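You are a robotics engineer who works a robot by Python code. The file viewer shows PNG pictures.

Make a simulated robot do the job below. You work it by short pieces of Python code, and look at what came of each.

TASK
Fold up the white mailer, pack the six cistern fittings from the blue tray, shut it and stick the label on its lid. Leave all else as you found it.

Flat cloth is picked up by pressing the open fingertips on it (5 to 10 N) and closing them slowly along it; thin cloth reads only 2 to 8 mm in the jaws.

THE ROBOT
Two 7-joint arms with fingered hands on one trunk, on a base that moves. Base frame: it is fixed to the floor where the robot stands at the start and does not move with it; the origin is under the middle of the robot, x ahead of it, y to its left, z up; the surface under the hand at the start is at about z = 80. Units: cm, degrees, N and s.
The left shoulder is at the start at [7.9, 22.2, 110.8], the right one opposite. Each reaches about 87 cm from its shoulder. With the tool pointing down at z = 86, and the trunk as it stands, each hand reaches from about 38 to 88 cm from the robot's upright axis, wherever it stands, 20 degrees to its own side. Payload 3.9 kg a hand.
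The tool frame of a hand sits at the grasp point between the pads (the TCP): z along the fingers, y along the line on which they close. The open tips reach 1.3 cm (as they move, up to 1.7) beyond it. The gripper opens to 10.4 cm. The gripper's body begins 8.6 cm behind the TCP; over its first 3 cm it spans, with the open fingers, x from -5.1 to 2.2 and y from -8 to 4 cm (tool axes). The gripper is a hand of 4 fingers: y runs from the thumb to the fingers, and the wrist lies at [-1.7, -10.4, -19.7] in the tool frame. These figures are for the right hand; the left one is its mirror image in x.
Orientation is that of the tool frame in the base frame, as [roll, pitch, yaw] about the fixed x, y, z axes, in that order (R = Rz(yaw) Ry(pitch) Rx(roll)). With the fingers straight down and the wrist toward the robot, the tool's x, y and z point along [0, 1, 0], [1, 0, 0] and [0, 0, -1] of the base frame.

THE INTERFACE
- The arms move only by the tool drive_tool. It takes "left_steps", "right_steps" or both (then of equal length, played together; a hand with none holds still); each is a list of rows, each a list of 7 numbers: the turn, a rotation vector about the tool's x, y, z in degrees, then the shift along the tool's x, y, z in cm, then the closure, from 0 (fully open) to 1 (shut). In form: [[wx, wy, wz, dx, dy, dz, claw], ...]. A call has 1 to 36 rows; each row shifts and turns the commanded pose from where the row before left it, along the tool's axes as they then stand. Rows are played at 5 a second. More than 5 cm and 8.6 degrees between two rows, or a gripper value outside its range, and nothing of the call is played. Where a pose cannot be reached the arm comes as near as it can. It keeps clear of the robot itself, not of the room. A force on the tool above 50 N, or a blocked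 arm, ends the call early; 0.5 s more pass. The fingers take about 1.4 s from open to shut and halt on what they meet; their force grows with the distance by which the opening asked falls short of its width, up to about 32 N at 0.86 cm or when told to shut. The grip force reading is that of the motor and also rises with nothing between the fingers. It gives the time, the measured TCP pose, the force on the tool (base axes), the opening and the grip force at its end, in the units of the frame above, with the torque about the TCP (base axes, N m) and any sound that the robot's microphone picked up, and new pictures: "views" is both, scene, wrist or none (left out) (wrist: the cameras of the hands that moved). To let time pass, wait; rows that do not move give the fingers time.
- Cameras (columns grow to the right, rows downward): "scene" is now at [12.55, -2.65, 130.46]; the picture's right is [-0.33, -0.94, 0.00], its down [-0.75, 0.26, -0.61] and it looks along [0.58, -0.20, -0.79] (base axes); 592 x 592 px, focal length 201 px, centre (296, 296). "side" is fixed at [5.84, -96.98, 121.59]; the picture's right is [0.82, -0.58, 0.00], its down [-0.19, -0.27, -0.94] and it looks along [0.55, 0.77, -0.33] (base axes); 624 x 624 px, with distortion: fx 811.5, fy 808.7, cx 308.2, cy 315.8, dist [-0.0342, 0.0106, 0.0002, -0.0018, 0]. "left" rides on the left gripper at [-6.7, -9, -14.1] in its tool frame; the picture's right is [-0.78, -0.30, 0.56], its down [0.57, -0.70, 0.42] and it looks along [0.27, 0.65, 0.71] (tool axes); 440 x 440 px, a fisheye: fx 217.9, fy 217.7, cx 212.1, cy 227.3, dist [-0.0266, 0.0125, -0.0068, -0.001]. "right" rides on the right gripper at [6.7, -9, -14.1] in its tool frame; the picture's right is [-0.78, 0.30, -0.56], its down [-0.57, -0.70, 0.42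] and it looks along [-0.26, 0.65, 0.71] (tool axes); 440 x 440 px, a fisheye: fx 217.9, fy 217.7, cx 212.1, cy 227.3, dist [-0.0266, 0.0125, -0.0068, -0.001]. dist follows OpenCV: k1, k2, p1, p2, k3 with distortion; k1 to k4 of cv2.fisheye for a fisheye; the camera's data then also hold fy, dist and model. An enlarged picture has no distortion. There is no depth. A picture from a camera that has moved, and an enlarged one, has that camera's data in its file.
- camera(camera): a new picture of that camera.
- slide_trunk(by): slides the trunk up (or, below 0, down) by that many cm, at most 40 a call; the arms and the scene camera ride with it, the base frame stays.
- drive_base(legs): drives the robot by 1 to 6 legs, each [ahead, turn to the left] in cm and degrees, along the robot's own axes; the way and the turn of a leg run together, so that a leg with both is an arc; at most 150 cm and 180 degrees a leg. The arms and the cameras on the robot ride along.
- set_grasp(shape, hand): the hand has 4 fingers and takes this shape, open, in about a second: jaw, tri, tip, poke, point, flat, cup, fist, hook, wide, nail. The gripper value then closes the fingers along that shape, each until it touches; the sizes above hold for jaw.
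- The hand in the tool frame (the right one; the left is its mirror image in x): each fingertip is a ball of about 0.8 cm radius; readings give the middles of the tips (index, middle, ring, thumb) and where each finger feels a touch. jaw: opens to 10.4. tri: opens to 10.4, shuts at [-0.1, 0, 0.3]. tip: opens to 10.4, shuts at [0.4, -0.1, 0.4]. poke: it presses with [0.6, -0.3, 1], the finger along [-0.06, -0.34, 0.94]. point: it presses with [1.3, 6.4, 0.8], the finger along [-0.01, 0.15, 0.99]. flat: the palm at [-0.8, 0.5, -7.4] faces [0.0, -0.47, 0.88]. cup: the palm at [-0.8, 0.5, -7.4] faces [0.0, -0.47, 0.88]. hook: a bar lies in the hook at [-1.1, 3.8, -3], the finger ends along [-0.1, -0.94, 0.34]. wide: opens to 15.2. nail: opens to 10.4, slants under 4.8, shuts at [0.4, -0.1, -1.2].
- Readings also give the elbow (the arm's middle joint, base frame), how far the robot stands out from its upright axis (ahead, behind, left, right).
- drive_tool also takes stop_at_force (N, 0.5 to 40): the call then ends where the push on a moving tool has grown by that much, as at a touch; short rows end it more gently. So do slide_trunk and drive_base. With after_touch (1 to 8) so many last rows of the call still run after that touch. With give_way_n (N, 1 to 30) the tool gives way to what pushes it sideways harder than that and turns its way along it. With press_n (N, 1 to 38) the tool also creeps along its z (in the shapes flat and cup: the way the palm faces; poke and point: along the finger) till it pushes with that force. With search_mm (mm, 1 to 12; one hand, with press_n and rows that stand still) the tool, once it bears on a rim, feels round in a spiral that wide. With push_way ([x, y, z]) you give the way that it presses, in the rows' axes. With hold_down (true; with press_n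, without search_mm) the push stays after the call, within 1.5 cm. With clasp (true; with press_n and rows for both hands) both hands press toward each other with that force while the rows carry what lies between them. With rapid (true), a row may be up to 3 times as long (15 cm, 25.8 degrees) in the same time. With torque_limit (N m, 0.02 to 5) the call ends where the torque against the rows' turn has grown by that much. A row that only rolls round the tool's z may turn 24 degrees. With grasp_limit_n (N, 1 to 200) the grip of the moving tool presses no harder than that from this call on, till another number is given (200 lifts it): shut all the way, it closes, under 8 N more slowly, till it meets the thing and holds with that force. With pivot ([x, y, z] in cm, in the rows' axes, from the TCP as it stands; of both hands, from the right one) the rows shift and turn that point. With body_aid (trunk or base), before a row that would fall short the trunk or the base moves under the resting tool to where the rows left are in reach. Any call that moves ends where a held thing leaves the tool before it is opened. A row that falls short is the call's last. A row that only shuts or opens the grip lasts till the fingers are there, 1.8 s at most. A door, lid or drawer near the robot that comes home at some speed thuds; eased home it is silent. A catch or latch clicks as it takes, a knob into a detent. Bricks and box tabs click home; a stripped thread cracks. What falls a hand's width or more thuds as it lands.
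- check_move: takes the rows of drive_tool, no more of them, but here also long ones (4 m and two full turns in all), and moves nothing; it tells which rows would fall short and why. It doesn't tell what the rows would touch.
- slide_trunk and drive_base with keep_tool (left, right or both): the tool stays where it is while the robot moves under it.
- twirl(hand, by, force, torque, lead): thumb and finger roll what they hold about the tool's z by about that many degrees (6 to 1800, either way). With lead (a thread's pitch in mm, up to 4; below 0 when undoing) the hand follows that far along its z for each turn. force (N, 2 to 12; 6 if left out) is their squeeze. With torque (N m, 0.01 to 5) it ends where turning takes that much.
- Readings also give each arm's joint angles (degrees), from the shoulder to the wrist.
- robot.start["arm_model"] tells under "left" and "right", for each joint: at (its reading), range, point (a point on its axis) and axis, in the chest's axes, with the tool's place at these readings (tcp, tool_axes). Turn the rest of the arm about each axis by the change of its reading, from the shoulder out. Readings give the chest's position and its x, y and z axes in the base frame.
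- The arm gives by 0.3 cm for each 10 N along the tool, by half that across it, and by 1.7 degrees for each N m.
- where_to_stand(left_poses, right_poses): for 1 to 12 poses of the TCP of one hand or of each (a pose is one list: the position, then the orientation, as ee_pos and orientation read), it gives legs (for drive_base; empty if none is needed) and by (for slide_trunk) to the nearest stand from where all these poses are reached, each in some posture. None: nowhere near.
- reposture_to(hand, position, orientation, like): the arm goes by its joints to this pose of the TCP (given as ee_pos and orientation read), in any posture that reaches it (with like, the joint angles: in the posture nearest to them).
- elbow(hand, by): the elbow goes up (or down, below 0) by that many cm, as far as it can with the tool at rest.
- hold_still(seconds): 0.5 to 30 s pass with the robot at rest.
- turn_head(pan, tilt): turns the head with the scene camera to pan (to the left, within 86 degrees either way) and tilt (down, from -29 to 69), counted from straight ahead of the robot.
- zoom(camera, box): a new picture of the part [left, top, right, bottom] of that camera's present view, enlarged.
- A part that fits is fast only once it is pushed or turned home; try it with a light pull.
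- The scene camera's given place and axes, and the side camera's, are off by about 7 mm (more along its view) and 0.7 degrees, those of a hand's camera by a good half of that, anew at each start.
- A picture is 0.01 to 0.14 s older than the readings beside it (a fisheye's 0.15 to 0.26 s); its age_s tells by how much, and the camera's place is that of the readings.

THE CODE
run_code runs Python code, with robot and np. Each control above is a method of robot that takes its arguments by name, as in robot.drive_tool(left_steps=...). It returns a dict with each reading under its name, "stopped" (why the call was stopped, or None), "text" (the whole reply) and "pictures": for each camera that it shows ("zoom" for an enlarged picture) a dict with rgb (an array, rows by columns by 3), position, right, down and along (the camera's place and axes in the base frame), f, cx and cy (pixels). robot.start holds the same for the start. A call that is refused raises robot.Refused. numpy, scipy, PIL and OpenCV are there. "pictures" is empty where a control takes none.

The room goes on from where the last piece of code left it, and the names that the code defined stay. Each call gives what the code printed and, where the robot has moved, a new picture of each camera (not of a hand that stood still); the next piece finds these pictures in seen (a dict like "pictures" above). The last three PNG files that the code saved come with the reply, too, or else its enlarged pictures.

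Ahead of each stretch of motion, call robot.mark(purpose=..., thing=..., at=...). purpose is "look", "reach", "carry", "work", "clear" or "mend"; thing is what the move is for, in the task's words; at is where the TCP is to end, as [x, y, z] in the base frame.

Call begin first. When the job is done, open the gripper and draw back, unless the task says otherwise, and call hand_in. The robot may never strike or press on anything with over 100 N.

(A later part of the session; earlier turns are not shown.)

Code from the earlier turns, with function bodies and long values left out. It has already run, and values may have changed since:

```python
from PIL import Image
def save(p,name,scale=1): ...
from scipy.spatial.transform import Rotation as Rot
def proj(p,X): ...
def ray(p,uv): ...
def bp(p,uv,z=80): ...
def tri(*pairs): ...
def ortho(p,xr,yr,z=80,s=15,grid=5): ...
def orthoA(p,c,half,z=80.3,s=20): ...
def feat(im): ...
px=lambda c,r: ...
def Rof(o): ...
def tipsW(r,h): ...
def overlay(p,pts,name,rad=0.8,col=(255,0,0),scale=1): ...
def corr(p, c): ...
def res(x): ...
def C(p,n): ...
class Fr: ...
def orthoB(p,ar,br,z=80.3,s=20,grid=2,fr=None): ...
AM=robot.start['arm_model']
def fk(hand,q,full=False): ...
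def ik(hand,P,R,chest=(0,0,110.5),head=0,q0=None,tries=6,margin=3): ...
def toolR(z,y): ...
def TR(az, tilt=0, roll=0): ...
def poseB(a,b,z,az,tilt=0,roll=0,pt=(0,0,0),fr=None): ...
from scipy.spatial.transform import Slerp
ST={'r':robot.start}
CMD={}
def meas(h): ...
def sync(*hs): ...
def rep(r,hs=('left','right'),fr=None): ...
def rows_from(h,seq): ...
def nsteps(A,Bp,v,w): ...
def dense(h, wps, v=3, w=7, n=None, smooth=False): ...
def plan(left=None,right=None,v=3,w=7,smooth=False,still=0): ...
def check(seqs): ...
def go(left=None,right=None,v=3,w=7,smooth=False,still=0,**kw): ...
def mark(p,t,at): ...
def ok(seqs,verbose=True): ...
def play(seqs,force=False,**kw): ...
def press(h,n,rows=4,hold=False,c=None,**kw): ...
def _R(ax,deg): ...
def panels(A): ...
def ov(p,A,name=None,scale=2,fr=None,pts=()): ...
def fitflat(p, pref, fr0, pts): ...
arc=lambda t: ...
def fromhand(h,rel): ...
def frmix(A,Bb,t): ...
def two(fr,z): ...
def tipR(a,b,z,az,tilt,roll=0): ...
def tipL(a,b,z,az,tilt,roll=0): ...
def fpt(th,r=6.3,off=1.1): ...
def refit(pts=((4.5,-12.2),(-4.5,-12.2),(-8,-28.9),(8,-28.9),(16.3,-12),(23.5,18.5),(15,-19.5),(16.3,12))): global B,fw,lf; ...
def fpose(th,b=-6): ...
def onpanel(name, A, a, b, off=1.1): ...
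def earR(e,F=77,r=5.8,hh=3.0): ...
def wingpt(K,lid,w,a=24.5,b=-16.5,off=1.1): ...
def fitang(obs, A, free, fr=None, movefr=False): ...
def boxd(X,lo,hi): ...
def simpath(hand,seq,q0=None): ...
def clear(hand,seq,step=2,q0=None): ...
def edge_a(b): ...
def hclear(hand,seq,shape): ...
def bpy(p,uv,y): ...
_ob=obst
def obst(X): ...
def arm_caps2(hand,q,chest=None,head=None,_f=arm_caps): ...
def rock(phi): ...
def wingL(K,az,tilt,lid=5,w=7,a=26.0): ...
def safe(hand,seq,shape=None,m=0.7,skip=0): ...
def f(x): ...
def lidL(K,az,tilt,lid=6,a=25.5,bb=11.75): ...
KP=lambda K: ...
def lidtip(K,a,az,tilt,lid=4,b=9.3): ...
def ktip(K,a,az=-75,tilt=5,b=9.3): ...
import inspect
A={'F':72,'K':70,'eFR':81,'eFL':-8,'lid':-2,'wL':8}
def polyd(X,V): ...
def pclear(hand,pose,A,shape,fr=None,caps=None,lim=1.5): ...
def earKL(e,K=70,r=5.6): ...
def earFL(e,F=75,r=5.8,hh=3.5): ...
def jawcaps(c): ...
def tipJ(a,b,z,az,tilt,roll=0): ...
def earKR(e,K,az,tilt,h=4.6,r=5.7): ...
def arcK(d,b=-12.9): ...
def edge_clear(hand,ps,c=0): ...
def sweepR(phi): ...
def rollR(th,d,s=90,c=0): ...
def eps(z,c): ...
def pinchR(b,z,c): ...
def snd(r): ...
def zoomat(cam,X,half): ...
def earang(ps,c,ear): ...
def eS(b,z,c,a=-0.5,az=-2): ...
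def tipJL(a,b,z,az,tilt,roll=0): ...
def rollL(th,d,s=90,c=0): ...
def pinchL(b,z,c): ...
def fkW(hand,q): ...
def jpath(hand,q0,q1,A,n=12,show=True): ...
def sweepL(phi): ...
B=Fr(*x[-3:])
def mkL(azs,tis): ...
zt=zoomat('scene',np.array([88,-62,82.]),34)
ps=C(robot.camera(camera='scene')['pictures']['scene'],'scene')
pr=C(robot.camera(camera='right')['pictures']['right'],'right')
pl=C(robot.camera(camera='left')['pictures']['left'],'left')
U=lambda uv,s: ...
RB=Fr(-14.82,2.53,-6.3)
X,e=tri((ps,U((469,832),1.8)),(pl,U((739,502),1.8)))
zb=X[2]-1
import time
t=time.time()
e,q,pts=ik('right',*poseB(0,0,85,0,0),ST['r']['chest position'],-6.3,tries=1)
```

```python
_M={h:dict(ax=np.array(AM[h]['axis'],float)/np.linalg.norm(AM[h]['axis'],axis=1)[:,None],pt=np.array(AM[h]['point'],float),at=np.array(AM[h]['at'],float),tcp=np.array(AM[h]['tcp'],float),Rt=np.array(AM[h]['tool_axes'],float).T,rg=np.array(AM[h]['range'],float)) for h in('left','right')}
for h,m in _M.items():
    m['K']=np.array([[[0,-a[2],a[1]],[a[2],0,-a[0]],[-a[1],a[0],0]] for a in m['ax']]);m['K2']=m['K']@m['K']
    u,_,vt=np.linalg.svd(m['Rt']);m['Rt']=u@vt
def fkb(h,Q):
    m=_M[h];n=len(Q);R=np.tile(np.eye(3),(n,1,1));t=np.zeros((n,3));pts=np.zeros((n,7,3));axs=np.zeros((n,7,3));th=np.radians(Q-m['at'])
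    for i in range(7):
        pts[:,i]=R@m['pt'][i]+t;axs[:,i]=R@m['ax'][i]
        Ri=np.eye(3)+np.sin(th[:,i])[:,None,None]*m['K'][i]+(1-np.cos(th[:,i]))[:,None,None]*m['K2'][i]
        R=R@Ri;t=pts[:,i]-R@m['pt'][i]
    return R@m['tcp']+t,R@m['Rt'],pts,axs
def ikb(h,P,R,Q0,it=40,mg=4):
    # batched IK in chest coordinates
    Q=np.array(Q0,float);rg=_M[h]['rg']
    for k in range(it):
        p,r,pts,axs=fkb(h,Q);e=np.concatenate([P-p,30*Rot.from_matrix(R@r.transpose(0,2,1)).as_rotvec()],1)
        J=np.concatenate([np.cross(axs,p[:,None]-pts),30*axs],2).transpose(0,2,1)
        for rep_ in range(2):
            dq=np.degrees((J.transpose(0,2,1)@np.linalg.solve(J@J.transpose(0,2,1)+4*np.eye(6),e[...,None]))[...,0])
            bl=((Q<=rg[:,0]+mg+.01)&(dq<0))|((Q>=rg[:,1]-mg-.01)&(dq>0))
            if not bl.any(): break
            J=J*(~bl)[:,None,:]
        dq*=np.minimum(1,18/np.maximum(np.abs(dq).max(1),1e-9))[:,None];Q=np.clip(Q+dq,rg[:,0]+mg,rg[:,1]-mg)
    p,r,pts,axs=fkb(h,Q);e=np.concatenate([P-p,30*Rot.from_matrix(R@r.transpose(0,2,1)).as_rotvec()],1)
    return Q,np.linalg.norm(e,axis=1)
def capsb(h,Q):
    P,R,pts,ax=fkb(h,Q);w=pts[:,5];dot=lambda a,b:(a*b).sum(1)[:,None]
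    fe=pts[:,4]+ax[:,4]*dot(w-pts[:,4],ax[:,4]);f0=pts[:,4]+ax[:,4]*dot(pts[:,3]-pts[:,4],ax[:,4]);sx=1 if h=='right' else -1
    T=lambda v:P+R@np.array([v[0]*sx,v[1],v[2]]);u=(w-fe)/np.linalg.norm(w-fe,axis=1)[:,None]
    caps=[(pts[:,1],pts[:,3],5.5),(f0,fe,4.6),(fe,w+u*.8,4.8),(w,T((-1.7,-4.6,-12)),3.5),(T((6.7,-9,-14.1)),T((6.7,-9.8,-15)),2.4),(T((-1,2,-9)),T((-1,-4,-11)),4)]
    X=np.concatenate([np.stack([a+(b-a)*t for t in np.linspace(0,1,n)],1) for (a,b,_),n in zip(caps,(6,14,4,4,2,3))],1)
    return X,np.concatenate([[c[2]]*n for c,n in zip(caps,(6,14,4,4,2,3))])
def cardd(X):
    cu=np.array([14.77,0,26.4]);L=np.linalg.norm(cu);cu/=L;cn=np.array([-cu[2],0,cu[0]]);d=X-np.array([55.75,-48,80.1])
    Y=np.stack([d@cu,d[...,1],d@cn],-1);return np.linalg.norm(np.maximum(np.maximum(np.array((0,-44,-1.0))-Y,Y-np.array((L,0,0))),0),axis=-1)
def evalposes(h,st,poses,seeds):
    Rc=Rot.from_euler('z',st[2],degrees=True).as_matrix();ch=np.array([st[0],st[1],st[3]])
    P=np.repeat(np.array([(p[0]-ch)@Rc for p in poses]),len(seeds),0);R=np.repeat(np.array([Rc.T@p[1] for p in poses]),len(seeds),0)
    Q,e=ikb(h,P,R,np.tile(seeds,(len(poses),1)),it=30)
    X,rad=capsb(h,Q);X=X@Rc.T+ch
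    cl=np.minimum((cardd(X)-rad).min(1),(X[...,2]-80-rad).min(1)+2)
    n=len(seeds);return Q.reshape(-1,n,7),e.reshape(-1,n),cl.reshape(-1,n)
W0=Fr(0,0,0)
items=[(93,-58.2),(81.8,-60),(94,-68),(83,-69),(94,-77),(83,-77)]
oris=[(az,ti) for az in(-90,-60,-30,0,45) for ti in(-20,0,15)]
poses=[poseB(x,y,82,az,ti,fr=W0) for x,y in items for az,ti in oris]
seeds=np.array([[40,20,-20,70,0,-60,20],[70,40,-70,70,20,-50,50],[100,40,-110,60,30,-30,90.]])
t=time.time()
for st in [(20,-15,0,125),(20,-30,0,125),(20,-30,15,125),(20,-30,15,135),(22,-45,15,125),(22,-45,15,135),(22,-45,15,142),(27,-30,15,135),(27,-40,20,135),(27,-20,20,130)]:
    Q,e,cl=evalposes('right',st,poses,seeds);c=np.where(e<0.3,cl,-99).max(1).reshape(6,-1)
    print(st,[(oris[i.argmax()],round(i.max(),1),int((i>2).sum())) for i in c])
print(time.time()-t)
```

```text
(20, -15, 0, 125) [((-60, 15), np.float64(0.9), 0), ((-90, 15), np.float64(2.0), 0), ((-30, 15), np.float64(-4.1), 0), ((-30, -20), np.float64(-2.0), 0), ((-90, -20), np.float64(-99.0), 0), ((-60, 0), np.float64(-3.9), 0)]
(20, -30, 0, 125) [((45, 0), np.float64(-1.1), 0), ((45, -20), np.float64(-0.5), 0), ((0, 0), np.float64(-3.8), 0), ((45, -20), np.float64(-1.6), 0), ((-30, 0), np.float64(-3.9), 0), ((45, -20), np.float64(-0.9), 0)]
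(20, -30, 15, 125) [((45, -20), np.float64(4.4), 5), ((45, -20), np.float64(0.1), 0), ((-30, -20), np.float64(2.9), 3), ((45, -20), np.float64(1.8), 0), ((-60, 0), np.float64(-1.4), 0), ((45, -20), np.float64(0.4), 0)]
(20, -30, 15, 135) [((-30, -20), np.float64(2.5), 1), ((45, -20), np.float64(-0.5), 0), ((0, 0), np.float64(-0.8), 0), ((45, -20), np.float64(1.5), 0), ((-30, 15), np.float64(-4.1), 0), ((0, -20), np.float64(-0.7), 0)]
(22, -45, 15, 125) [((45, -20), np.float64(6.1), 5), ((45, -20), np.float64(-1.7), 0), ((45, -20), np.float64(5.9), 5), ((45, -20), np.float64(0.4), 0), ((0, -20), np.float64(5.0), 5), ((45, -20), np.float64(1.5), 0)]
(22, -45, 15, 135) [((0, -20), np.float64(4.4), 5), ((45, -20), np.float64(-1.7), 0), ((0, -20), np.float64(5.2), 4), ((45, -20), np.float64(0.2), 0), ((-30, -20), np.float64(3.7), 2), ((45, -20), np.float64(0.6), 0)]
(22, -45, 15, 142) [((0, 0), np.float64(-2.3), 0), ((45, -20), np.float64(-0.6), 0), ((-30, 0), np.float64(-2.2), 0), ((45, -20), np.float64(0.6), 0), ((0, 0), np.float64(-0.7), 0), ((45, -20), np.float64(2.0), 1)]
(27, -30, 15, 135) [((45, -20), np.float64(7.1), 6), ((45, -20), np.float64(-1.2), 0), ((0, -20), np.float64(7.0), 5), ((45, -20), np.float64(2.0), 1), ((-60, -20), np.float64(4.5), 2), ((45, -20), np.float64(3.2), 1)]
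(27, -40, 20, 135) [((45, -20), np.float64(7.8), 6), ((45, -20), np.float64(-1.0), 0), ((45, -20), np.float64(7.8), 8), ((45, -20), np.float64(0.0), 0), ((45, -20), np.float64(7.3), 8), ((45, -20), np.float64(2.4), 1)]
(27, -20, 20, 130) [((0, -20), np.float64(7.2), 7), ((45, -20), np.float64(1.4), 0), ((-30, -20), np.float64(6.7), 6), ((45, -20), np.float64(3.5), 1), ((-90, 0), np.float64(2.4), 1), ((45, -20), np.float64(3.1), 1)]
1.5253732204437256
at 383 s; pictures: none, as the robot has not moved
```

```python
oris=[(az,ti) for az in(-130,-110,-90,-70,-45) for ti in(0,12,24)]
poses=[poseB(x,y,82,az,ti,fr=W0) for x,y in items for az,ti in oris]
seeds=np.array([[50,30,-30,50,0,-40,30],[80,50,-70,60,-30,-10,80],[70,70,-70,60,-50,30,110.]])
t=time.time();res=[]
for bx in(22,26,30):
  for by in(-20,-30,-40):
    for hd in(-40,-60,-80):
      for cz in(115,125):
        st=(bx,by,hd,cz);Q,e,cl=evalposes('left',st,poses,seeds);c=np.where(e<0.3,cl,-99).max(1).reshape(6,-1)
        res.append((c.max(1).min(),st,[(oris[i.argmax()],float(round(i.max(),1)),int((i>2).sum())) for i in c]))
res.sort(key=lambda x:-x[0])
for x in res[:14]: print(x[1],x[2])
for bx in (22,26): print([x[1:] for x in res if x[1][0]==bx][:2])
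print(time.time()-t)
```

```text
(30, -40, -60, 125) [((-70, 12), 9.2, 15), ((-110, 12), 9.2, 12), ((-110, 12), 9.2, 15), ((-110, 12), 9.2, 12), ((-90, 12), 9.2, 13), ((-110, 12), 9.2, 12)]
(30, -40, -80, 125) [((-90, 12), 9.2, 15), ((-130, 12), 9.2, 9), ((-110, 12), 9.2, 15), ((-130, 12), 9.2, 12), ((-70, 12), 9.2, 15), ((-110, 12), 9.2, 12)]
(30, -20, -80, 115) [((-90, 12), 9.2, 15), ((-130, 12), 9.2, 12), ((-70, 12), 9.2, 14), ((-130, 12), 9.2, 12), ((-70, 12), 9.2, 11), ((-110, 12), 9.2, 12)]
(30, -30, -80, 125) [((-70, 12), 9.2, 15), ((-130, 12), 9.2, 12), ((-70, 12), 9.2, 15), ((-130, 12), 9.2, 12), ((-45, 12), 9.2, 12), ((-130, 12), 9.2, 12)]
(26, -30, -60, 115) [((-45, 12), 9.2, 15), ((-130, 12), 9.2, 12), ((-70, 12), 9.2, 12), ((-130, 12), 9.2, 12), ((-70, 12), 9.2, 9), ((-110, 12), 9.2, 12)]
(26, -30, -80, 115) [((-90, 12), 9.2, 15), ((-130, 12), 9.2, 12), ((-110, 12), 9.2, 14), ((-130, 12), 9.2, 12), ((-70, 12), 9.2, 12), ((-110, 12), 9.2, 12)]
(26, -40, -60, 115) [((-130, 12), 9.2, 15), ((-130, 12), 9.2, 12), ((-110, 12), 9.2, 15), ((-130, 12), 9.2, 12), ((-70, 12), 9.2, 12), ((-110, 12), 9.2, 12)]
(30, -30, -60, 125) [((-130, 12), 9.2, 15), ((-130, 12), 9.2, 12), ((-90, 12), 9.2, 13), ((-110, 12), 9.2, 12), ((-90, 12), 9.2, 9), ((-110, 12), 9.2, 12)]
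(30, -30, -80, 115) [((-90, 12), 9.2, 15), ((-130, 12), 9.2, 12), ((-90, 12), 9.2, 15), ((-130, 12), 9.2, 12), ((-70, 12), 9.2, 13), ((-110, 12), 9.2, 12)]
(30, -40, -40, 115) [((-110, 12), 9.2, 15), ((-130, 12), 9.2, 12), ((-110, 12), 9.2, 14), ((-130, 12), 9.2, 12), ((-70, 12), 9.2, 11), ((-110, 12), 9.2, 12)]
(30, -40, -60, 115) [((-70, 12), 9.2, 15), ((-130, 12), 9.2, 12), ((-70, 12), 9.2, 15), ((-130, 12), 9.2, 12), ((-90, 12), 9.2, 14), ((-110, 12), 9.2, 12)]
(30, -30, -60, 115) [((-70, 12), 9.2, 15), ((-110, 12), 9.2, 12), ((-110, 12), 9.2, 15), ((-110, 12), 9.2, 12), ((-90, 12), 9.2, 12), ((-110, 12), 9.2, 12)]
(30, -40, -80, 115) [((-90, 12), 9.2, 15), ((-130, 12), 9.2, 10), ((-90, 12), 9.2, 15), ((-130, 12), 9.2, 12), ((-45, 12), 9.1, 14), ((-110, 12), 9.1, 12)]
(26, -40, -80, 125) [((-130, 12), 9.2, 15), ((-130, 12), 9.2, 9), ((-45, 12), 9.2, 14), ((-130, 12), 9.2, 11), ((-45, 12), 9.2, 13), ((-130, 0), 9.0, 12)]
[((22, -40, -80, 125), [((-70, 12), 9.2, 14), ((-130, 12), 9.2, 9), ((-90, 12), 9.0, 12), ((-130, 0), 9.0, 11), ((-45, 0), 9.0, 9), ((-130, 0), 8.4, 10)]), ((22, -30, -80, 115), [((-110, 12), 9.2, 15), ((-110, 12), 9.2, 11), ((-90, 12), 9.2, 12), ((-130, 12), 9.2, 11), ((-70, 24), 8.4, 9), ((-90, 24), 7.8, 12)])]
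[((26, -30, -60, 115), [((-45, 12), 9.2, 15), ((-130, 12), 9.2, 12), ((-70, 12), 9.2, 12), ((-130, 12), 9.2, 12), ((-70, 12), 9.2, 9), ((-110, 12), 9.2, 12)]), ((26, -30, -80, 115), [((-90, 12), 9.2, 15), ((-130, 12), 9.2, 12), ((-110, 12), 9.2, 14), ((-130, 12), 9.2, 12), ((-70, 12), 9.2, 12), ((-110, 12), 9.2, 12)])]
5.711751222610474
at 383 s; pictures: none, as the robot has not moved
```

```python
def lidd(X,fr):
    L=(X-fr.o)@fr.R
    d=lambda lo,hi:np.linalg.norm(np.maximum(np.maximum(np.array(lo)-L,L-np.array(hi)),0),axis=-1)
    return np.minimum(np.minimum(d((8.2,-18.7,91),(10.2,18.7,102.5)),d((8.2,-12,80),(11,12,112.2))),d((-9,-13,80),(9,13,88.3)))
def eval2(h,st,poses,seeds):
    Rc=Rot.from_euler('z',st[2],degrees=True).as_matrix();ch=np.array([st[0],st[1],st[3]])
    P=np.repeat(np.array([(p[0]-ch)@Rc for p in poses]),len(seeds),0);R=np.repeat(np.array([Rc.T@p[1] for p in poses]),len(seeds),0)
    Q,e=ikb(h,P,R,np.tile(seeds,(len(poses),1)),it=30);X,rad=capsb(h,Q);n=len(seeds)
    return Q.reshape(-1,n,7),e.reshape(-1,n),(X@Rc.T+ch).reshape(len(poses),n,-1,3),rad
oris=[(az,ti) for az in(-125,-100,-75) for ti in(0,12)]
pk=[poseB(x,y,82,az,ti,fr=W0) for x,y in items for az,ti in oris]
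res=[]
boxes=[Fr(x,y,w) for x,y,w in[(80,-12,0),(80,-16,10),(76,-12,0),(82,-18,0),(76,-16,15),(72,-8,0)]]
t=time.time()
for bx in(22,26):
  for by in(-18,-26,-34):
    for hd in(-35,-50,-65):
      for cz in(118,125):
        st=(bx,by,hd,cz);Q,e,X,rad=eval2('left',st,pk,seeds);cc=(cardd(X)-rad).min(-1)
        for fr in boxes:
            pl_=[poseB(a,b,83,az,0,fr=fr) for a,b in((0,-7),(0,6),(-3,0)) for az in(-90,-45,0)]
            Q2,e2,X2,_=eval2('left',st,pl_,seeds);nplace=int((e2<0.3).any(1).sum())
            c=np.where(e<0.3,np.minimum(cc,(lidd(X,fr)-rad).min(-1)),-99)
            cm=np.sort(c,1)[:,-2].reshape(6,-1)
            res.append((float(np.sort(cm,1)[:,-2].min()),nplace,st,(*fr.o[:2],fr.yaw),[(oris[i.argmax()],float(round(i.max(),1)),int((i>2).sum())) for i in cm]))
res.sort(key=lambda x:-(x[0]+0.5*x[1]))
for x in res[:16]: print(round(x[0],1),x[1],x[2],np.array(x[3]),x[4])
print(time.time()-t)
```

```text
4.6 7 (26, -34, -65, 125) [72. -8.  0.] [((-125, 0), 5.8, 4), ((-125, 0), 5.7, 3), ((-100, 0), 9.1, 4), ((-125, 0), 9.1, 6), ((-75, 12), 8.7, 4), ((-100, 0), 7.9, 6)]
3.4 9 (22, -34, -65, 118) [ 80. -12.   0.] [((-125, 0), 4.3, 3), ((-125, 0), 6.0, 5), ((-75, 0), 7.2, 4), ((-125, 0), 8.4, 6), ((-75, 12), 6.8, 2), ((-100, 12), 6.1, 6)]
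3.3 9 (26, -34, -65, 125) [ 80. -12.   0.] [((-125, 0), 4.9, 3), ((-125, 0), 5.1, 4), ((-100, 0), 7.8, 5), ((-125, 0), 8.3, 6), ((-75, 12), 8.5, 4), ((-100, 0), 7.9, 6)]
3.6 7 (22, -34, -65, 118) [72. -8.  0.] [((-125, 0), 5.4, 4), ((-100, 0), 4.2, 3), ((-100, 0), 8.2, 4), ((-125, 0), 8.1, 6), ((-75, 12), 6.8, 2), ((-100, 12), 6.1, 6)]
2.6 9 (22, -34, -65, 118) [ 80. -16.  10.] [((-125, 0), 2.7, 2), ((-125, 0), 5.6, 6), ((-75, 0), 6.7, 4), ((-125, 0), 8.6, 6), ((-75, 12), 6.8, 2), ((-100, 12), 6.1, 6)]
2.6 9 (22, -34, -65, 125) [ 80. -12.   0.] [((-125, 0), 5.6, 3), ((-125, 0), 6.0, 6), ((-75, 0), 8.7, 4), ((-125, 12), 7.8, 6), ((-75, 12), 4.1, 2), ((-100, 0), 5.0, 4)]
2.6 9 (22, -34, -65, 125) [ 76. -12.   0.] [((-125, 0), 5.5, 3), ((-125, 0), 4.8, 3), ((-75, 0), 7.9, 4), ((-125, 0), 7.8, 6), ((-75, 12), 4.1, 2), ((-100, 0), 5.0, 4)]
2.6 9 (22, -34, -65, 125) [ 76. -16.  15.] [((-125, 0), 4.5, 3), ((-125, 0), 5.7, 5), ((-75, 0), 7.9, 4), ((-125, 0), 7.8, 6), ((-75, 12), 4.1, 2), ((-100, 0), 5.0, 4)]
2.2 9 (22, -34, -65, 125) [ 80. -16.  10.] [((-125, 0), 3.8, 2), ((-125, 0), 5.9, 6), ((-75, 0), 8.0, 4), ((-125, 12), 7.8, 6), ((-75, 12), 4.1, 2), ((-100, 0), 5.0, 4)]
2.2 9 (26, -34, -50, 118) [ 80. -12.   0.] [((-75, 0), 4.0, 2), ((-125, 0), 4.7, 4), ((-75, 0), 6.7, 4), ((-125, 0), 5.9, 6), ((-75, 12), 7.1, 2), ((-100, 0), 6.6, 5)]
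2.6 8 (22, -34, -65, 125) [72. -8.  0.] [((-125, 0), 8.2, 4), ((-125, 0), 6.0, 4), ((-75, 0), 9.8, 4), ((-125, 12), 7.8, 6), ((-75, 12), 4.1, 2), ((-100, 0), 5.0, 4)]
2.5 8 (22, -34, -65, 118) [ 76. -16.  15.] [((-125, 0), 3.4, 3), ((-125, 0), 5.2, 5), ((-100, 0), 6.6, 4), ((-125, 0), 7.7, 6), ((-75, 12), 6.8, 2), ((-100, 12), 6.1, 6)]
2.4 8 (26, -34, -65, 118) [ 80. -12.   0.] [((-75, 0), 3.0, 3), ((-125, 0), 4.5, 4), ((-125, 0), 7.5, 6), ((-125, 0), 5.7, 6), ((-75, 0), 8.7, 4), ((-100, 0), 7.9, 6)]
2.4 8 (26, -34, -65, 125) [ 76. -16.  15.] [((-125, 0), 3.3, 2), ((-125, 0), 3.5, 4), ((-100, 0), 6.6, 5), ((-125, 0), 6.7, 6), ((-75, 0), 8.3, 4), ((-100, 0), 7.9, 6)]
2.8 7 (26, -34, -65, 118) [72. -8.  0.] [((-75, 0), 4.0, 3), ((-100, 0), 4.2, 3), ((-125, 0), 7.5, 5), ((-125, 0), 6.7, 5), ((-75, 0), 8.7, 4), ((-100, 0), 7.9, 6)]
2.1 8 (26, -34, -65, 118) [ 80. -16.  10.] [((-125, 0), 2.5, 2), ((-125, 0), 4.9, 4), ((-75, 0), 7.5, 5), ((-125, 0), 6.4, 6), ((-75, 0), 8.7, 4), ((-100, 0), 7.9, 6)]
8.480257511138916
at 383 s; pictures: none, as the robot has not moved
```

```python
def RBf():
    x=ST['r']['robot x, y, heading'];return Fr(*x)
RB=RBf()
MT=np.array([-1.1,3.65,0.35])
def tow(a,b,z,az=3,tilt=18,fr=None): return (*poseB(a,b,z,az,tilt,pt=MT,fr=fr),0.45)
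homeL=(*poseB(24,42,104,-25,5,fr=RB),0.0)
sync()
PL,RL=CMD['left'];PR,RR=CMD['right']
wl=[(PL+[0,0,4],RL,0.6),(*poseB(-5,24,101,-60,3),0.3),homeL]
wr=[(PR+[0,0,2.6],RR,0.45),tow(5.0,0.3,84.6,45,9),tow(6.9,0,84.3),tow(7.6,0,84.2),tow(15,0,84.2)]
sl=plan(left=wl,v=3,w=7,smooth=True);sr=plan(right=wr,v=2,w=6,smooth=True);print(len(sl['left']),len(sr['right']))
print(safe('left',sl['left'],'jaw'),safe('right',sr['right'],'jaw'),ok(sl),ok(sr))
for i,ps in enumerate(sr['right']): print(i,B.l(ps[0]+ps[1]@MT).round(1),pclear('right',ps,A,'jaw',caps=jawcaps(.45),lim=1.5))
# later stages from the next stance
from scipy.optimize import fsolve
def drive_sim(s,legs,n=8):
    x,y,h=s;out=[]
    for L,T in legs:
        for k in range(n):
            x+=L/n*np.cos(np.radians(h+T/n/2));y+=L/n*np.sin(np.radians(h+T/n/2));h+=T/n;out.append((x,y,h))
    return out
s1_=drive_sim((-14.82,2.53,-6.3),[(20,0)])[-1];print(s1_)
Bf=Fr(76,-9,0)
Q,e,X,rad=eval2('right',(*s1_,120.6),[tow(7.6,0,84.2,fr=Bf)[:2],tow(6,0,92,fr=Bf)[:2]],seeds);print(e.round(1),Q.round(0))
```

```text
17 20
left clearance {} max ik err 8.9 end q [  55.  146. -102.  124.  -14.   42.   90.]
left hand clearance {}
right clearance {} max ik err 0.0 end q [  76.   44. -111.   92.    3.  -45.  117.]
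right hand clearance {'table': (0.5, 6, 19)}
check: left hand would fall short: row 13, 14, 15, 16, 17 (row 13: joint 2 at its end (1 is at the shoulder); short by 1.6 cm and 1.0 degrees; another posture of the arm reaches the last pose; with body_aid the robot looks for a place from which the rows are in reach)
left 
check: every row is in reach
right 
True True False True
0 [ 3.7  0.2 83.5] {}
1 [ 3.9  0.1 83.9] {'K': (1.3, 4, 0), 'lid': (1.5, 4, 3)}
2 [ 4.1  0.1 84.1] {'K': (1.0, 4, 0), 'lid': (1.2, 4, 2)}
3 [ 4.3  0.1 84.2] {'K': (0.8, 4, 0), 'lid': (0.9, 4, 1)}
4 [ 4.5  0.2 84.3] {'K': (0.7, 4, 0), 'lid': (0.8, 4, 1)}
5 [ 4.6  0.3 84.4] {'K': (0.6, 4, 0), 'lid': (0.6, 4, 0)}
6 [ 4.8  0.3 84.5] {'K': (0.5, 4, 0), 'lid': (0.6, 4, 0)}
7 [ 4.9  0.3 84.6] {'K': (0.5, 4, 0), 'lid': (0.5, 4, 0)}
8 [ 5.1  0.3 84.6] {'K': (0.5, 4, 0), 'lid': (0.5, 4, 0)}
9 [ 5.3  0.3 84.7] {'K': (0.5, 4, 0), 'lid': (0.5, 4, 0)}
10 [ 5.5  0.4 84.7] {'K': (0.5, 4, 0), 'lid': (0.5, 4, 0)}
11 [ 5.7  0.4 84.6] {'K': (0.5, 4, 0), 'lid': (0.5, 4, 0)}
12 [ 6.   0.4 84.6] {'K': (0.5, 4, 0), 'lid': (0.5, 4, 0)}
13 [ 6.3  0.4 84.5] {'K': (0.5, 4, 0), 'lid': (0.5, 4, 0), 'base': (1.3, 6, 0)}
14 [ 6.6  0.2 84.4] {'K': (0.4, 4, 0), 'lid': (0.5, 4, 0), 'base': (1.0, 6, 0)}
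15 [ 7.2  0.  84.2] {'K': (0.0, 4, 0), 'lid': (0.1, 4, 0), 'base': (0.8, 6, 0)}
16 [ 9.2  0.  84.2] {'K': (-1.1, 1, 3), 'lid': (-1.2, 4, 7), 'base': (0.7, 6, 0)}
17 [11.1  0.  84.2] {'K': (0.7, 1, 6), 'lid': (-1.3, 2, 4), 'base': (0.7, 6, 0)}
18 [13.1  0.  84.2] {'lid': (-1.8, 8, 0), 'base': (0.7, 6, 0)}
19 [15.  -0.  84.2] {'lid': (-2.3, 9, 2), 'base': (0.7, 6, 0), 'K': (-0.4, 6, 0)}
(np.float64(5.0592191091035925), np.float64(0.33531377817909425), -6.3)
[[0. 0. 0.]
 [0. 0. 0.]] [[[  43.    5.  -37.   54.   -7.  -40.   47.]
  [  69.   25.  -96.   60.   14.  -34.   96.]
  [  93.   16. -143.   60.   16.  -23.  145.]]

 [[  42.    9.  -36.   72.   -2.  -54.   42.]
  [  77.   35.  -97.   78.   22.  -42.   95.]
  [ 107.   24. -143.   77.   20.  -25.  143.]]]
at 383 s; pictures: scene, side
```

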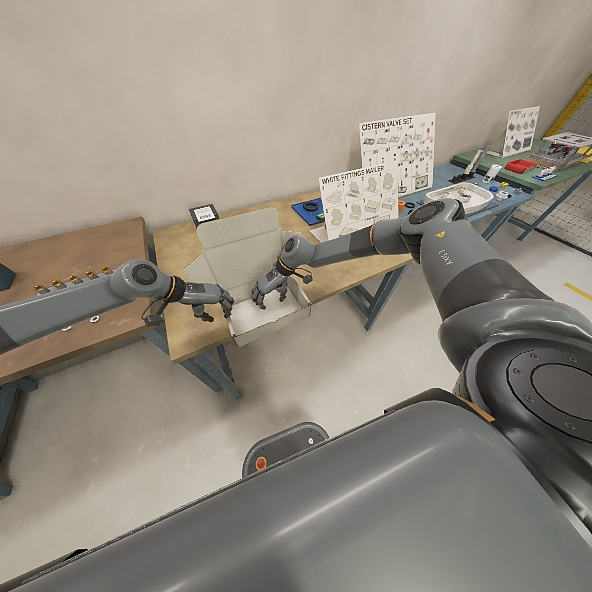

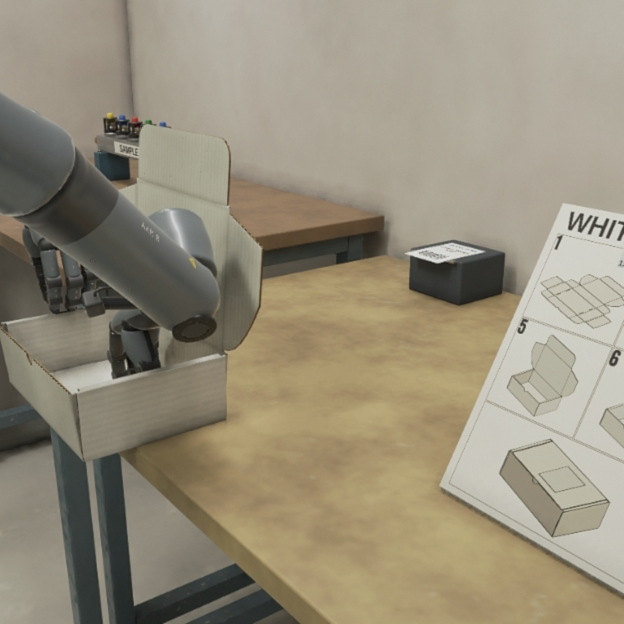

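```python
def interp_poses(w,v=4,wv=10):
    out=[w[0][:2]]
    for p,q in zip(w[:-1],w[1:]):
        n=max(1,int(np.ceil(max(np.linalg.norm(q[0]-p[0])/v,np.degrees(Rot.from_matrix(p[1].T@q[1]).magnitude())/wv))))
        sl=Slerp([0,1],Rot.from_matrix([p[1],q[1]]))
        out+=[(p[0]+(q[0]-p[0])*t,sl(t).as_matrix()) for t in np.linspace(0,1,n+1)[1:]]
    return out
def track(h,st,poses,Q0,fr=None,it=8):
    Rc=Rot.from_euler('z',st[2],degrees=True).as_matrix();ch=np.array([st[0],st[1],st[3]]);Q=np.array(Q0,float);rg=_M[h]['rg'];n=len(Q)
    E=[];MG=[];CC_=[];LL=[];QQ=[]
    for i,p in enumerate(poses):
        Q,e=ikb(h,np.tile((p[0]-ch)@Rc,(n,1)),np.tile(Rc.T@p[1],(n,1,1)),Q,it=30 if i==0 else it,mg=1)
        X,rad=capsb(h,Q);X=X@Rc.T+ch
        E.append(e);MG.append(np.minimum(Q-rg[:,0],rg[:,1]-Q).min(1));CC_.append((cardd(X)-rad).min(1));QQ.append(Q.copy())
        LL.append((lidd(X,fr)-rad)[:,:-3].min(1) if fr else np.zeros(n))
    return np.array(E),np.array(MG),np.array(CC_),np.array(LL),np.array(QQ)
sd=np.array([[40,30,0,50,0,-40,0],[50,40,-30,50,0,-40,30],[80,50,-70,60,-30,-10,80],[60,60,-70,60,-50,30,110.]])
for st,fr in[((25,-36,-66,125),Fr(76,-9,0)),((25,-33,-55,124),Fr(78,-11,0)),((27,-30,-50,124),Fr(78,-11,0)),((27,-34,-45,122),Fr(78,-11,0))]:
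    print(st,fr.o)
    for azp in(-90,-45,0):
      for (x,y,az) in[(83,-77,-110),(94,-77,-80),(93,-58,-90)]:
        w=[poseB(x,y,82,az,5,fr=W0),poseB(x,y,93,az,3,fr=W0),poseB(81,-47,94,-85,0,fr=W0),poseB(-1,-19,94,(azp-85)/2,0,fr=fr),poseB(0,3,94,azp,0,fr=fr),poseB(0,3,83,azp,0,fr=fr)]
        E,MG,CC_,LL,QQ=track('left',st,interp_poses(w),sd,fr)
        print('  place az',azp,(x,y),'err',E.max(0).round(1),'jm',MG.min(0).round(0),'card',CC_.min(0).round(1),'lid',LL.min(0).round(1),QQ[0,1].round(0),QQ[-1,1].round(0))
```

```text
(25, -36, -66, 125) [76. -9.  0.]
  place az -90 (83, -77) err [0.  7.6 0.  0. ] jm [4. 1. 1. 1.] card [-1.2  2.3  2.3  2.3] lid [ 0.8 -4.8  0.9  0.9] [ 25.  58. -33.  77.  94. -46. -47.] [  74.  146. -146.   92.  163.  -51. -122.]
  place az -90 (94, -77) err [0. 0. 0. 0.] jm [6. 1. 1. 1.] card [-0.8  3.4  3.4  3.4] lid [0.8 0.8 0.9 0.9] [ 26.  53. -28.  64.  74. -38. -20.] [-57.  19.  62.  91.  96. -90. -99.]
  place az -90 (93, -58) err [0. 0. 0. 0.] jm [1. 1. 3. 3.] card [6.4 6.4 6.4 6.4] lid [0.8 0.8 0.9 0.9] [ -8.  75. -13.  86. 107. -35. -48.] [-57.  19.  62.  91.  96. -90. -99.]
  place az -45 (83, -77) err [ 0.3 14.4  0.7  0.7] jm [1. 1. 1. 1.] card [-1.2  2.3  2.3  2.3] lid [ 3.2 -3.6  3.2  3.2] [ 25.  58. -33.  77.  94. -46. -47.] [  67.  146. -146.  100.  163.  -23.  -97.]
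  place az -45 (94, -77) err [0.3 0.3 0.7 0.7] jm [1. 1. 1. 1.] card [-0.8  3.4  3.4  3.4] lid [3.2 3.2 3.2 3.2] [ 26.  53. -28.  64.  74. -38. -20.] [-57.   1.  65. 107.  84. -68. -61.]
  place az -45 (93, -58) err [0.3 0.3 0.7 0.7] jm [1. 1. 1. 1.] card [6.6 6.6 6.6 6.6] lid [3.2 2.7 2.2 2.4] [ -8.  75. -13.  86. 107. -35. -48.] [-57.   1.  65. 107.  84. -68. -61.]
  place az 0 (83, -77) err [3.1 3.7 3.7 3.7] jm [1. 1. 1. 1.] card [-1.2  2.3  2.3  2.3] lid [3.2 3.2 3.1 3.1] [ 25.  58. -33.  77.  94. -46. -47.] [  24.  111. -140.  120.  131.   59.   18.]
  place az 0 (94, -77) err [3.1 3.1 3.7 3.7] jm [1. 1. 1. 1.] card [-0.8  3.4  3.4  3.4] lid [3.2 3.2 3.1 3.1] [ 26.  53. -28.  64.  74. -38. -20.] [-56. -13.  58. 121.  46. -50.  -7.]
  place az 0 (93, -58) err [3.1 3.1 3.7 3.7] jm [1. 1. 1. 1.] card [6.6 6.6 6.6 6.6] lid [3.2 2.7 2.2 2.4] [ -8.  75. -13.  86. 107. -35. -48.] [-56. -13.  58. 121.  46. -50.  -7.]
(25, -33, -55, 124) [ 78. -11.   0.]
  place az -90 (83, -77) err [0.  1.5 0.  0. ] jm [6. 1. 1. 1.] card [-2.2  1.2  2.3  2.3] lid [ 1.6 -1.3 -0.6  0.9] [ 46.  38. -41.  57.  89. -51. -51.] [  84.  140. -146.   95.  163.  -48. -121.]
  place az -90 (94, -77) err [0.  0.  0.  1.6] jm [6. 1. 1. 1.] card [-2.9  0.6  3.4  1.2] lid [ 1.7  1.7 -0.8  0.9] [ 51.  32. -36.  37.  75. -41. -32.] [-57.  34.  47. 103. 100. -77. -86.]
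  place az -90 (93, -58) err [0. 0. 0. 0.] jm [6. 1. 1. 1.] card [6.6 6.6 6.6 6.6] lid [ 1.6  1.7  0.6 -1.1] [ 19.  62. -28.  80.  91. -43. -40.] [-57.  34.  47. 103. 100. -77. -86.]
  place az -45 (83, -77) err [ 0.7 10.7  0.9  0.9] jm [1. 1. 1. 1.] card [-2.2  1.2  2.3  2.3] lid [3.2 1.9 0.3 2.5] [ 46.  38. -41.  57.  89. -51. -51.] [  78.  146. -144.  105.  163.  -19. -104.]
  place az -45 (94, -77) err [0.7 0.5 0.9 1.6] jm [1. 1. 1. 1.] card [-2.9  0.6  3.4  1.2] lid [3.2 3.2 0.  2.6] [ 51.  32. -36.  37.  75. -41. -32.] [-58.  14.  48. 119.  76. -58. -44.]
  place az -45 (93, -58) err [0.7 0.5 0.9 0.9] jm [1. 1. 1. 1.] card [6.6 6.6 6.6 6.6] lid [ 3.2  2.2  0.6 -1.1] [ 19.  62. -28.  80.  91. -43. -40.] [-58.  14.  48. 119.  76. -58. -44.]
  place az 0 (83, -77) err [0.8 2.5 4.3 4.3] jm [1. 1. 1. 1.] card [-2.2  1.2  2.3  2.3] lid [3.2 3.2 1.  2.5] [ 46.  38. -41.  57.  89. -51. -51.] [-16. 123. -74. 130. 152.  44.  -4.]
  place az 0 (94, -77) err [0.4 3.  4.3 4.3] jm [1. 1. 1. 1.] card [-2.9  0.6  3.4  1.2] lid [3.2 3.2 0.9 2.6] [ 51.  32. -36.  37.  75. -41. -32.] [-58.   2.  37. 128.  27. -49.  17.]
  place az 0 (93, -58) err [1.2 3.  4.3 4.3] jm [1. 1. 1. 1.] card [2.6 6.6 6.6 6.6] lid [ 3.2  2.2  0.6 -1.1] [ 19.  62. -28.  80.  91. -43. -40.] [-58.   2.  37. 128.  27. -49.  17.]
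(27, -30, -50, 124) [ 78. -11.   0.]
  place az -90 (83, -77) err [0.  0.1 0.  1.1] jm [3. 1. 1. 1.] card [-2.8  0.4  2.3  0. ] lid [ 1.6  0.9 -1.3 -0.4] [ 56.  24. -44.  39.  89. -52. -56.] [-17. 120. -78. 111.  49.  47.   4.]
  place az -90 (94, -77) err [27.6 27.6  1.5  1.5] jm [1. 1. 1. 1.] card [1.5 1.8 3.2 3.2] lid [-4.6 -4.6 -1.3 -1.3] [ 63.  21. -53.  22.  90. -35. -35.] [   7.   63.   20.    3.   95. -104. -126.]
  place az -90 (93, -58) err [0. 0. 0. 0.] jm [3. 1. 1. 1.] card [6.6 6.6 6.6 6.6] lid [ 1.6  0.7 -1.3 -2.3] [ 28.  54. -34.  78.  83. -44. -34.] [-58.  38.  40. 112.  99. -70. -79.]
  place az -45 (83, -77) err [1.3 1.8 1.8 1.8] jm [1. 1. 1. 1.] card [-2.8  0.4  2.3  0. ] lid [ 3.2  2.5 -0.6 -0.2] [ 56.  24. -44.  39.  89. -52. -56.] [  3. 123. -93. 129. 101.  38.  -9.]
  place az -45 (94, -77) err [34.6 34.6  1.8  1.8] jm [1. 1. 1. 1.] card [1.5 1.8 3.2 3.2] lid [-3.7 -3.7 -0.6 -0.6] [ 63.  21. -53.  22.  90. -35. -35.] [  2.  70. -69.   3. 163. -89. -88.]
  place az -45 (93, -58) err [1.3 1.8 1.8 1.8] jm [1. 1. 1. 1.] card [6.6 6.6 6.6 6.6] lid [ 3.2  0.7 -0.6 -2.3] [ 28.  54. -34.  78.  83. -44. -34.] [-59.  17.  39. 126.  69. -54. -36.]
  place az 0 (83, -77) err [3.3 2.3 4.4 2.3] jm [1. 1. 1. 1.] card [-2.8  0.4  2.3  0. ] lid [3.2 2.5 0.  0.4] [ 56.  24. -44.  39.  89. -52. -56.] [  53.  128. -144.  122.  -49.  -35.  171.]
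  place az 0 (94, -77) err [34.5 34.5  4.4  4.4] jm [1. 1. 1. 1.] card [1.5 1.8 3.2 3.2] lid [-4.4 -4.4  0.   0. ] [ 63.  21. -53.  22.  90. -35. -35.] [  5.  67. -59.   3. 163. -68. -46.]
  place az 0 (93, -58) err [3.3 4.2 4.4 2.3] jm [1. 1. 1. 1.] card [3.4 6.6 6.6 6.6] lid [ 3.2  0.7  0.  -2.3] [ 28.  54. -34.  78.  83. -44. -34.] [-60.   9.  24. 133.  15. -48.  30.]
(27, -34, -45, 122) [ 78. -11.   0.]
  place az -90 (83, -77) err [0. 0. 0. 0.] jm [3. 1. 1. 1.] card [-2.   1.1  2.3  2.3] lid [ 1.6 -1.2 -1.2 -0.6] [ 54.  27. -46.  53.  86. -53. -50.] [  79.  131. -136.  102.  163.  -45. -119.]
  place az -90 (94, -77) err [0.  0.  0.1 1.5] jm [1. 4. 1. 1.] card [-2.3  0.   3.3  2.4] lid [ 1.6  1.6 -1.2 -0.4] [ 61.  19. -39.  29.  73. -42. -34.] [-56.  43.  41. 110. 102. -74. -81.]
  place az -90 (93, -58) err [0. 0. 0. 0.] jm [3. 1. 1. 1.] card [6.6 6.6 6.6 6.6] lid [ 1.6  0.7 -1.2 -2.2] [ 29.  54. -35.  82.  83. -47. -35.] [-58.  46.  40. 109. 104. -71. -81.]
  place az -45 (83, -77) err [3.7 2.5 1.8 1.8] jm [1. 1. 1. 1.] card [-2.   1.1  2.3  2.3] lid [ 3.2  3.2 -0.5  0. ] [ 54.  27. -46.  53.  86. -53. -50.] [  7. 127. -96. 127.  89.  35.  -1.]
  place az -45 (94, -77) err [3.7 1.7 1.8 1.8] jm [1. 1. 1. 1.] card [-2.3  0.   3.3  2.4] lid [ 3.2  3.2 -0.5  0.2] [ 61.  19. -39.  29.  73. -42. -34.] [-59.  25.  40. 125.  75. -55. -37.]
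  place az -45 (93, -58) err [3.7 1.5 1.8 1.8] jm [1. 1. 1. 1.] card [6.6 6.6 6.6 6.6] lid [ 3.2  0.7 -0.5 -2.2] [ 29.  54. -35.  82.  83. -47. -35.] [-59.  25.  40. 125.  75. -55. -37.]
  place az 0 (83, -77) err [2.6 3.6 3.6 3.6] jm [1. 1. 1. 1.] card [-2.   1.1  2.3  2.3] lid [3.2 3.2 0.6 0.6] [ 54.  27. -46.  53.  86. -53. -50.] [  51.  133. -137.  121.  -53.  -27.  171.]
  place az 0 (94, -77) err [2.6 4.4 3.6 3.6] jm [1. 1. 1. 1.] card [-2.3  0.   3.3  2.4] lid [3.2 3.2 0.6 0.7] [ 61.  19. -39.  29.  73. -42. -34.] [-60.  15.  27. 133.  23. -50.  27.]
  place az 0 (93, -58) err [2.6 4.4 3.6 3.6] jm [1. 1. 1. 1.] card [0.4 6.6 6.6 6.6] lid [ 3.2  0.7  0.5 -2.2] [ 29.  54. -35.  82.  83. -47. -35.] [-60.  15.  27. 133.  23. -50.  27.]
at 383 s; pictures: none, as the robot has not moved
```

```python
sd=np.array([[50,40,-30,50,0,-40,30],[80,50,-70,60,-30,-10,80],[60,60,-70,60,-50,30,110.]])
cyc=[(83,-76,-110),(94,-76,-80),(93,-58,-60),(82,-60,-100)]
t=time.time();res=[]
for st in[(22,-36,-60,122),(25,-34,-60,122),(22,-32,-70,120),(25,-40,-55,122),(20,-40,-65,118)]:
  for fr in[Fr(86,-26,0),Fr(88,-24,0),Fr(84,-22,0)]:
    for azp in(-75,-30):
      sc=[]
      for (x,y,az) in cyc:
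        w=[poseB(x,y,82,az,5,fr=W0),poseB(x,y,93,az,3,fr=W0),poseB(84,-50,94,(az+azp)/2,0,fr=W0),poseB(0,3,94,azp,0,fr=fr),poseB(0,3,83,azp,0,fr=fr)]
        E,MG,CC_,LL,QQ=track('left',st,interp_poses(w,7,15),sd,fr,it=6)
        s=np.where(E.max(0)<0.3,np.minimum(np.minimum(CC_.min(0),LL.min(0)+1),MG.min(0)/2+2),-9);k=s.argmax()
        sc.append((float(s[k].round(1)),float(CC_.min(0)[k].round(1)),float(LL.min(0)[k].round(1)),int(MG.min(0)[k]),QQ[0,k].round(0),QQ[-1,k].round(0)))
      res.append((min(x[0] for x in sc),st,fr.o[:2],azp,sc))
res.sort(key=lambda x:-x[0])
for x in res[:8]:
    print(x[:4],[y[:4] for y in x[4]])
for y in res[0][4]: print(y[4],y[5])
print(time.time()-t)
```

```text
(2.8, (25, -34, -60, 122), array([ 88., -24.]), -75) [(4.2, 4.8, 3.2, 7), (3.2, 3.6, 3.2, 2), (2.8, 2.8, 3.2, 4), (3.3, 3.3, 3.2, 7)]
(2.8, (25, -40, -55, 122), array([ 88., -24.]), -75) [(4.2, 4.8, 3.2, 10), (3.7, 3.7, 3.2, 5), (2.8, 2.8, 3.2, 6), (3.3, 3.3, 3.2, 10)]
(2.5, (22, -36, -60, 122), array([ 88., -24.]), -75) [(4.2, 4.8, 3.2, 12), (2.5, 4.5, 3.2, 1), (2.8, 2.8, 3.2, 6), (3.3, 3.3, 3.2, 12)]
(2.5, (22, -36, -60, 122), array([ 84., -22.]), -75) [(2.6, 4.8, 1.6, 8), (2.5, 4.3, 2.4, 1), (2.6, 2.8, 1.7, 1), (2.5, 3.3, 2.1, 1)]
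(2.5, (22, -32, -70, 120), array([ 88., -24.]), -75) [(4.2, 4.8, 3.2, 4), (2.5, 2.6, 3.2, 1), (2.5, 2.8, 3.2, 1), (3.3, 3.3, 3.2, 5)]
(2.5, (22, -32, -70, 120), array([ 84., -22.]), -75) [(2.5, 4.8, 1.8, 1), (2.5, 2.6, 3.2, 1), (2.5, 2.8, 1.7, 1), (3.1, 3.3, 2.3, 2)]
(2.5, (25, -40, -55, 122), array([ 84., -22.]), -75) [(2.5, 4.8, 1.5, 6), (2.5, 3.7, 3.2, 1), (2.5, 2.8, 1.7, 1), (2.5, 3.3, 2.1, 1)]
(2.5, (20, -40, -65, 118), array([ 88., -24.]), -75) [(4.2, 4.8, 3.2, 7), (2.5, 4.5, 3.2, 1), (2.8, 2.8, 3.2, 4), (3.3, 3.3, 3.2, 6)]
[ 48.  57. -71.  53. -43.  41. 101.] [  54.  122. -138.  102.   41.   37.   29.]
[ 36.  46. -30.  60.  69. -43. -20.] [-56.  46.  41. 104.  99. -56. -58.]
[ -4.  58. -10.  98.  45. -40.  17.] [-55.  45.  41. 105.  97. -58. -57.]
[ 22.  86. -61.  90. -34.  23.  99.] [  52.  122. -136.  102.   42.   37.   29.]
10.12330150604248
at 383 s; pictures: none, as the robot has not moved
```

```python
t=time.time();res=[]
sd=np.array([[40,30,-10,50,0,-40,10],[50,40,-30,50,0,-40,30],[80,50,-70,60,-30,-10,80],[60,60,-70,60,-50,30,110.]])
for st in[(28,-33,-50,122),(28,-33,-65,122),(30,-38,-50,124),(26,-38,-55,120),(30,-30,-60,126)]:
  for fr in[Fr(89,-31,0),Fr(89,-27,0)]:
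    for azp in(-80,-50):
      sc=[]
      for (x,y,az) in [(83,-76,-110),(94,-76,-80),(93,-58,-60),(82,-60,-100)]:
        w=[poseB(x,y,82,az,5,fr=W0),poseB(x,y,93,az,3,fr=W0),poseB(86,-52,94,(az+azp)/2,0,fr=W0),poseB(-1,0,94,azp,0,fr=fr),poseB(-1,0,83,azp,0,fr=fr)]
        E,MG,CC_,LL,QQ=track('left',st,interp_poses(w,7,15),sd,fr,it=6)
        s=np.where(E.max(0)<0.3,np.minimum(np.minimum(CC_.min(0),LL.min(0)+2),MG.min(0)/3+1),-9);k=s.argmax()
        sc.append((float(s[k].round(1)),CC_.min(0).round(1),LL.min(0).round(1),MG.min(0).round(0),QQ[0,k].round(0),QQ[-1,k].round(0)))
      res.append((np.mean([x[0] for x in sc]),st,fr.o[:2],azp,sc))
res.sort(key=lambda x:-x[0])
for x in res[:4]:
    print(x[:4])
    for y in x[4]: print('   ',*y)
print(time.time()-t)
```

```text
(np.float64(3.875), (26, -38, -55, 120), array([ 89., -27.]), -80)
    3.8 [1.6 3.8 6.3 6.3] [3.2 3.2 1.6 2.1] [22.  3.  1.  8.] [ 50.  60. -72.  62. -46.  40. 105.] [  50.  123. -124.  105.   27.   33.   39.]
    4.8 [2.2 4.9 5.3 5.3] [3.2 3.2 2.7 2.1] [18. 12.  1.  3.] [ 34.  46. -30.  70.  66. -46. -16.] [-49.  50.  38. 109.  95. -61. -55.]
    3.6 [3.6 3.6 3.6 3.6] [3.2 3.2 3.2 0.1] [16. 13.  1.  1.] [ -2.  34.   7. 103.  38. -61.  -5.] [-31.  30.  47. 110.  76. -84. -56.]
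    3.3 [2.9 3.3 3.3 3.3] [3.2 3.2 2.5 3.1] [21.  6.  1.  9.] [ 25.  88. -63.  95. -36.  24. 101.] [  46.  122. -121.  105.   29.   34.   38.]
(np.float64(3.6500000000000004), (26, -38, -55, 120), array([ 89., -31.]), -80)
    2.8 [1.6 3.8 6.3 6.3] [3.2 3.2 1.6 0.8] [22.  4.  1. 10.] [ 50.  60. -72.  62. -46.  40. 105.] [  51.  121. -121.  108.   26.   28.   42.]
    4.9 [2.2 4.9 5.3 5.3] [3.2 3.2 1.7 0.8] [19. 14.  1.  6.] [ 34.  46. -30.  70.  66. -46. -16.] [-47.  53.  34. 112.  92. -58. -48.]
    3.6 [3.6 3.6 3.6 3.6] [ 2.6  2.6  2.6 -1.1] [16. 16.  1.  1.] [ -2.  34.   7. 103.  38. -61.  -5.] [-29.  31.  42. 112.  73. -82. -51.]
    3.3 [2.9 3.3 3.3 3.3] [3.2 3.2 2.5 3.1] [21.  7.  1. 10.] [ 25.  88. -63.  95. -36.  24. 101.] [  47.  121. -118.  108.   27.   28.   41.]
(np.float64(3.4000000000000004), (30, -38, -50, 124), array([ 89., -31.]), -80)
    2.2 [2.  4.9 6.3 6.3] [3.2 3.2 2.2 0.2] [17.  1.  1. 15.] [ 51.  50. -76.  60. -50.  36. 106.] [  55.  115. -124.  114.   38.   20.   27.]
    4.5 [2.8 5.3 5.3 5.3] [ 3.2  3.2  2.7 -0.1] [14. 11.  1.  1.] [ 36.  38. -36.  69.  59. -43. -12.] [-48.  60.  21. 115.  91. -45. -46.]
    3.6 [3.6 3.6 3.6 3.6] [ 2.6  2.6  2.6 -1.4] [13. 12.  1.  1.] [ -1.  28.  -2. 102.  31. -57.  -3.] [-31.  30.  31. 116.  70. -75. -51.]
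    3.3 [3.1 3.3 3.3 3.3] [3.2 3.2 2.3 1.7] [16.  4.  1. 15.] [ 32.  78. -70.  93. -48.  20. 108.] [  55.  115. -124.  114.   38.   20.   27.]
(np.float64(3.375), (30, -38, -50, 124), array([ 89., -27.]), -80)
    3.1 [2.  4.9 6.3 6.3] [3.2 2.9 2.2 1.1] [17.  1.  1. 13.] [ 51.  50. -76.  60. -50.  36. 106.] [  52.  116. -126.  111.   36.   26.   27.]
    3.5 [2.8 5.3 5.3 5.3] [3.2 3.2 3.2 1.6] [14.  8.  1.  1.] [ 36.  38. -36.  69.  59. -43. -12.] [-51.  56.  26. 113.  95. -49. -54.]
    3.6 [3.6 3.6 3.6 3.6] [ 3.2  3.2  3.2 -0.4] [12.  9.  1.  1.] [ -1.  28.  -2. 102.  31. -57.  -3.] [-34.  29.  36. 113.  74. -77. -56.]
    3.3 [3.1 3.3 3.3 3.3] [3.2 3.2 2.3 1.7] [16.  2.  1. 13.] [ 32.  78. -70.  93. -48.  20. 108.] [  53.  116. -127.  111.   36.   26.   27.]
7.273001432418823
at 383 s; pictures: none, as the robot has not moved
```

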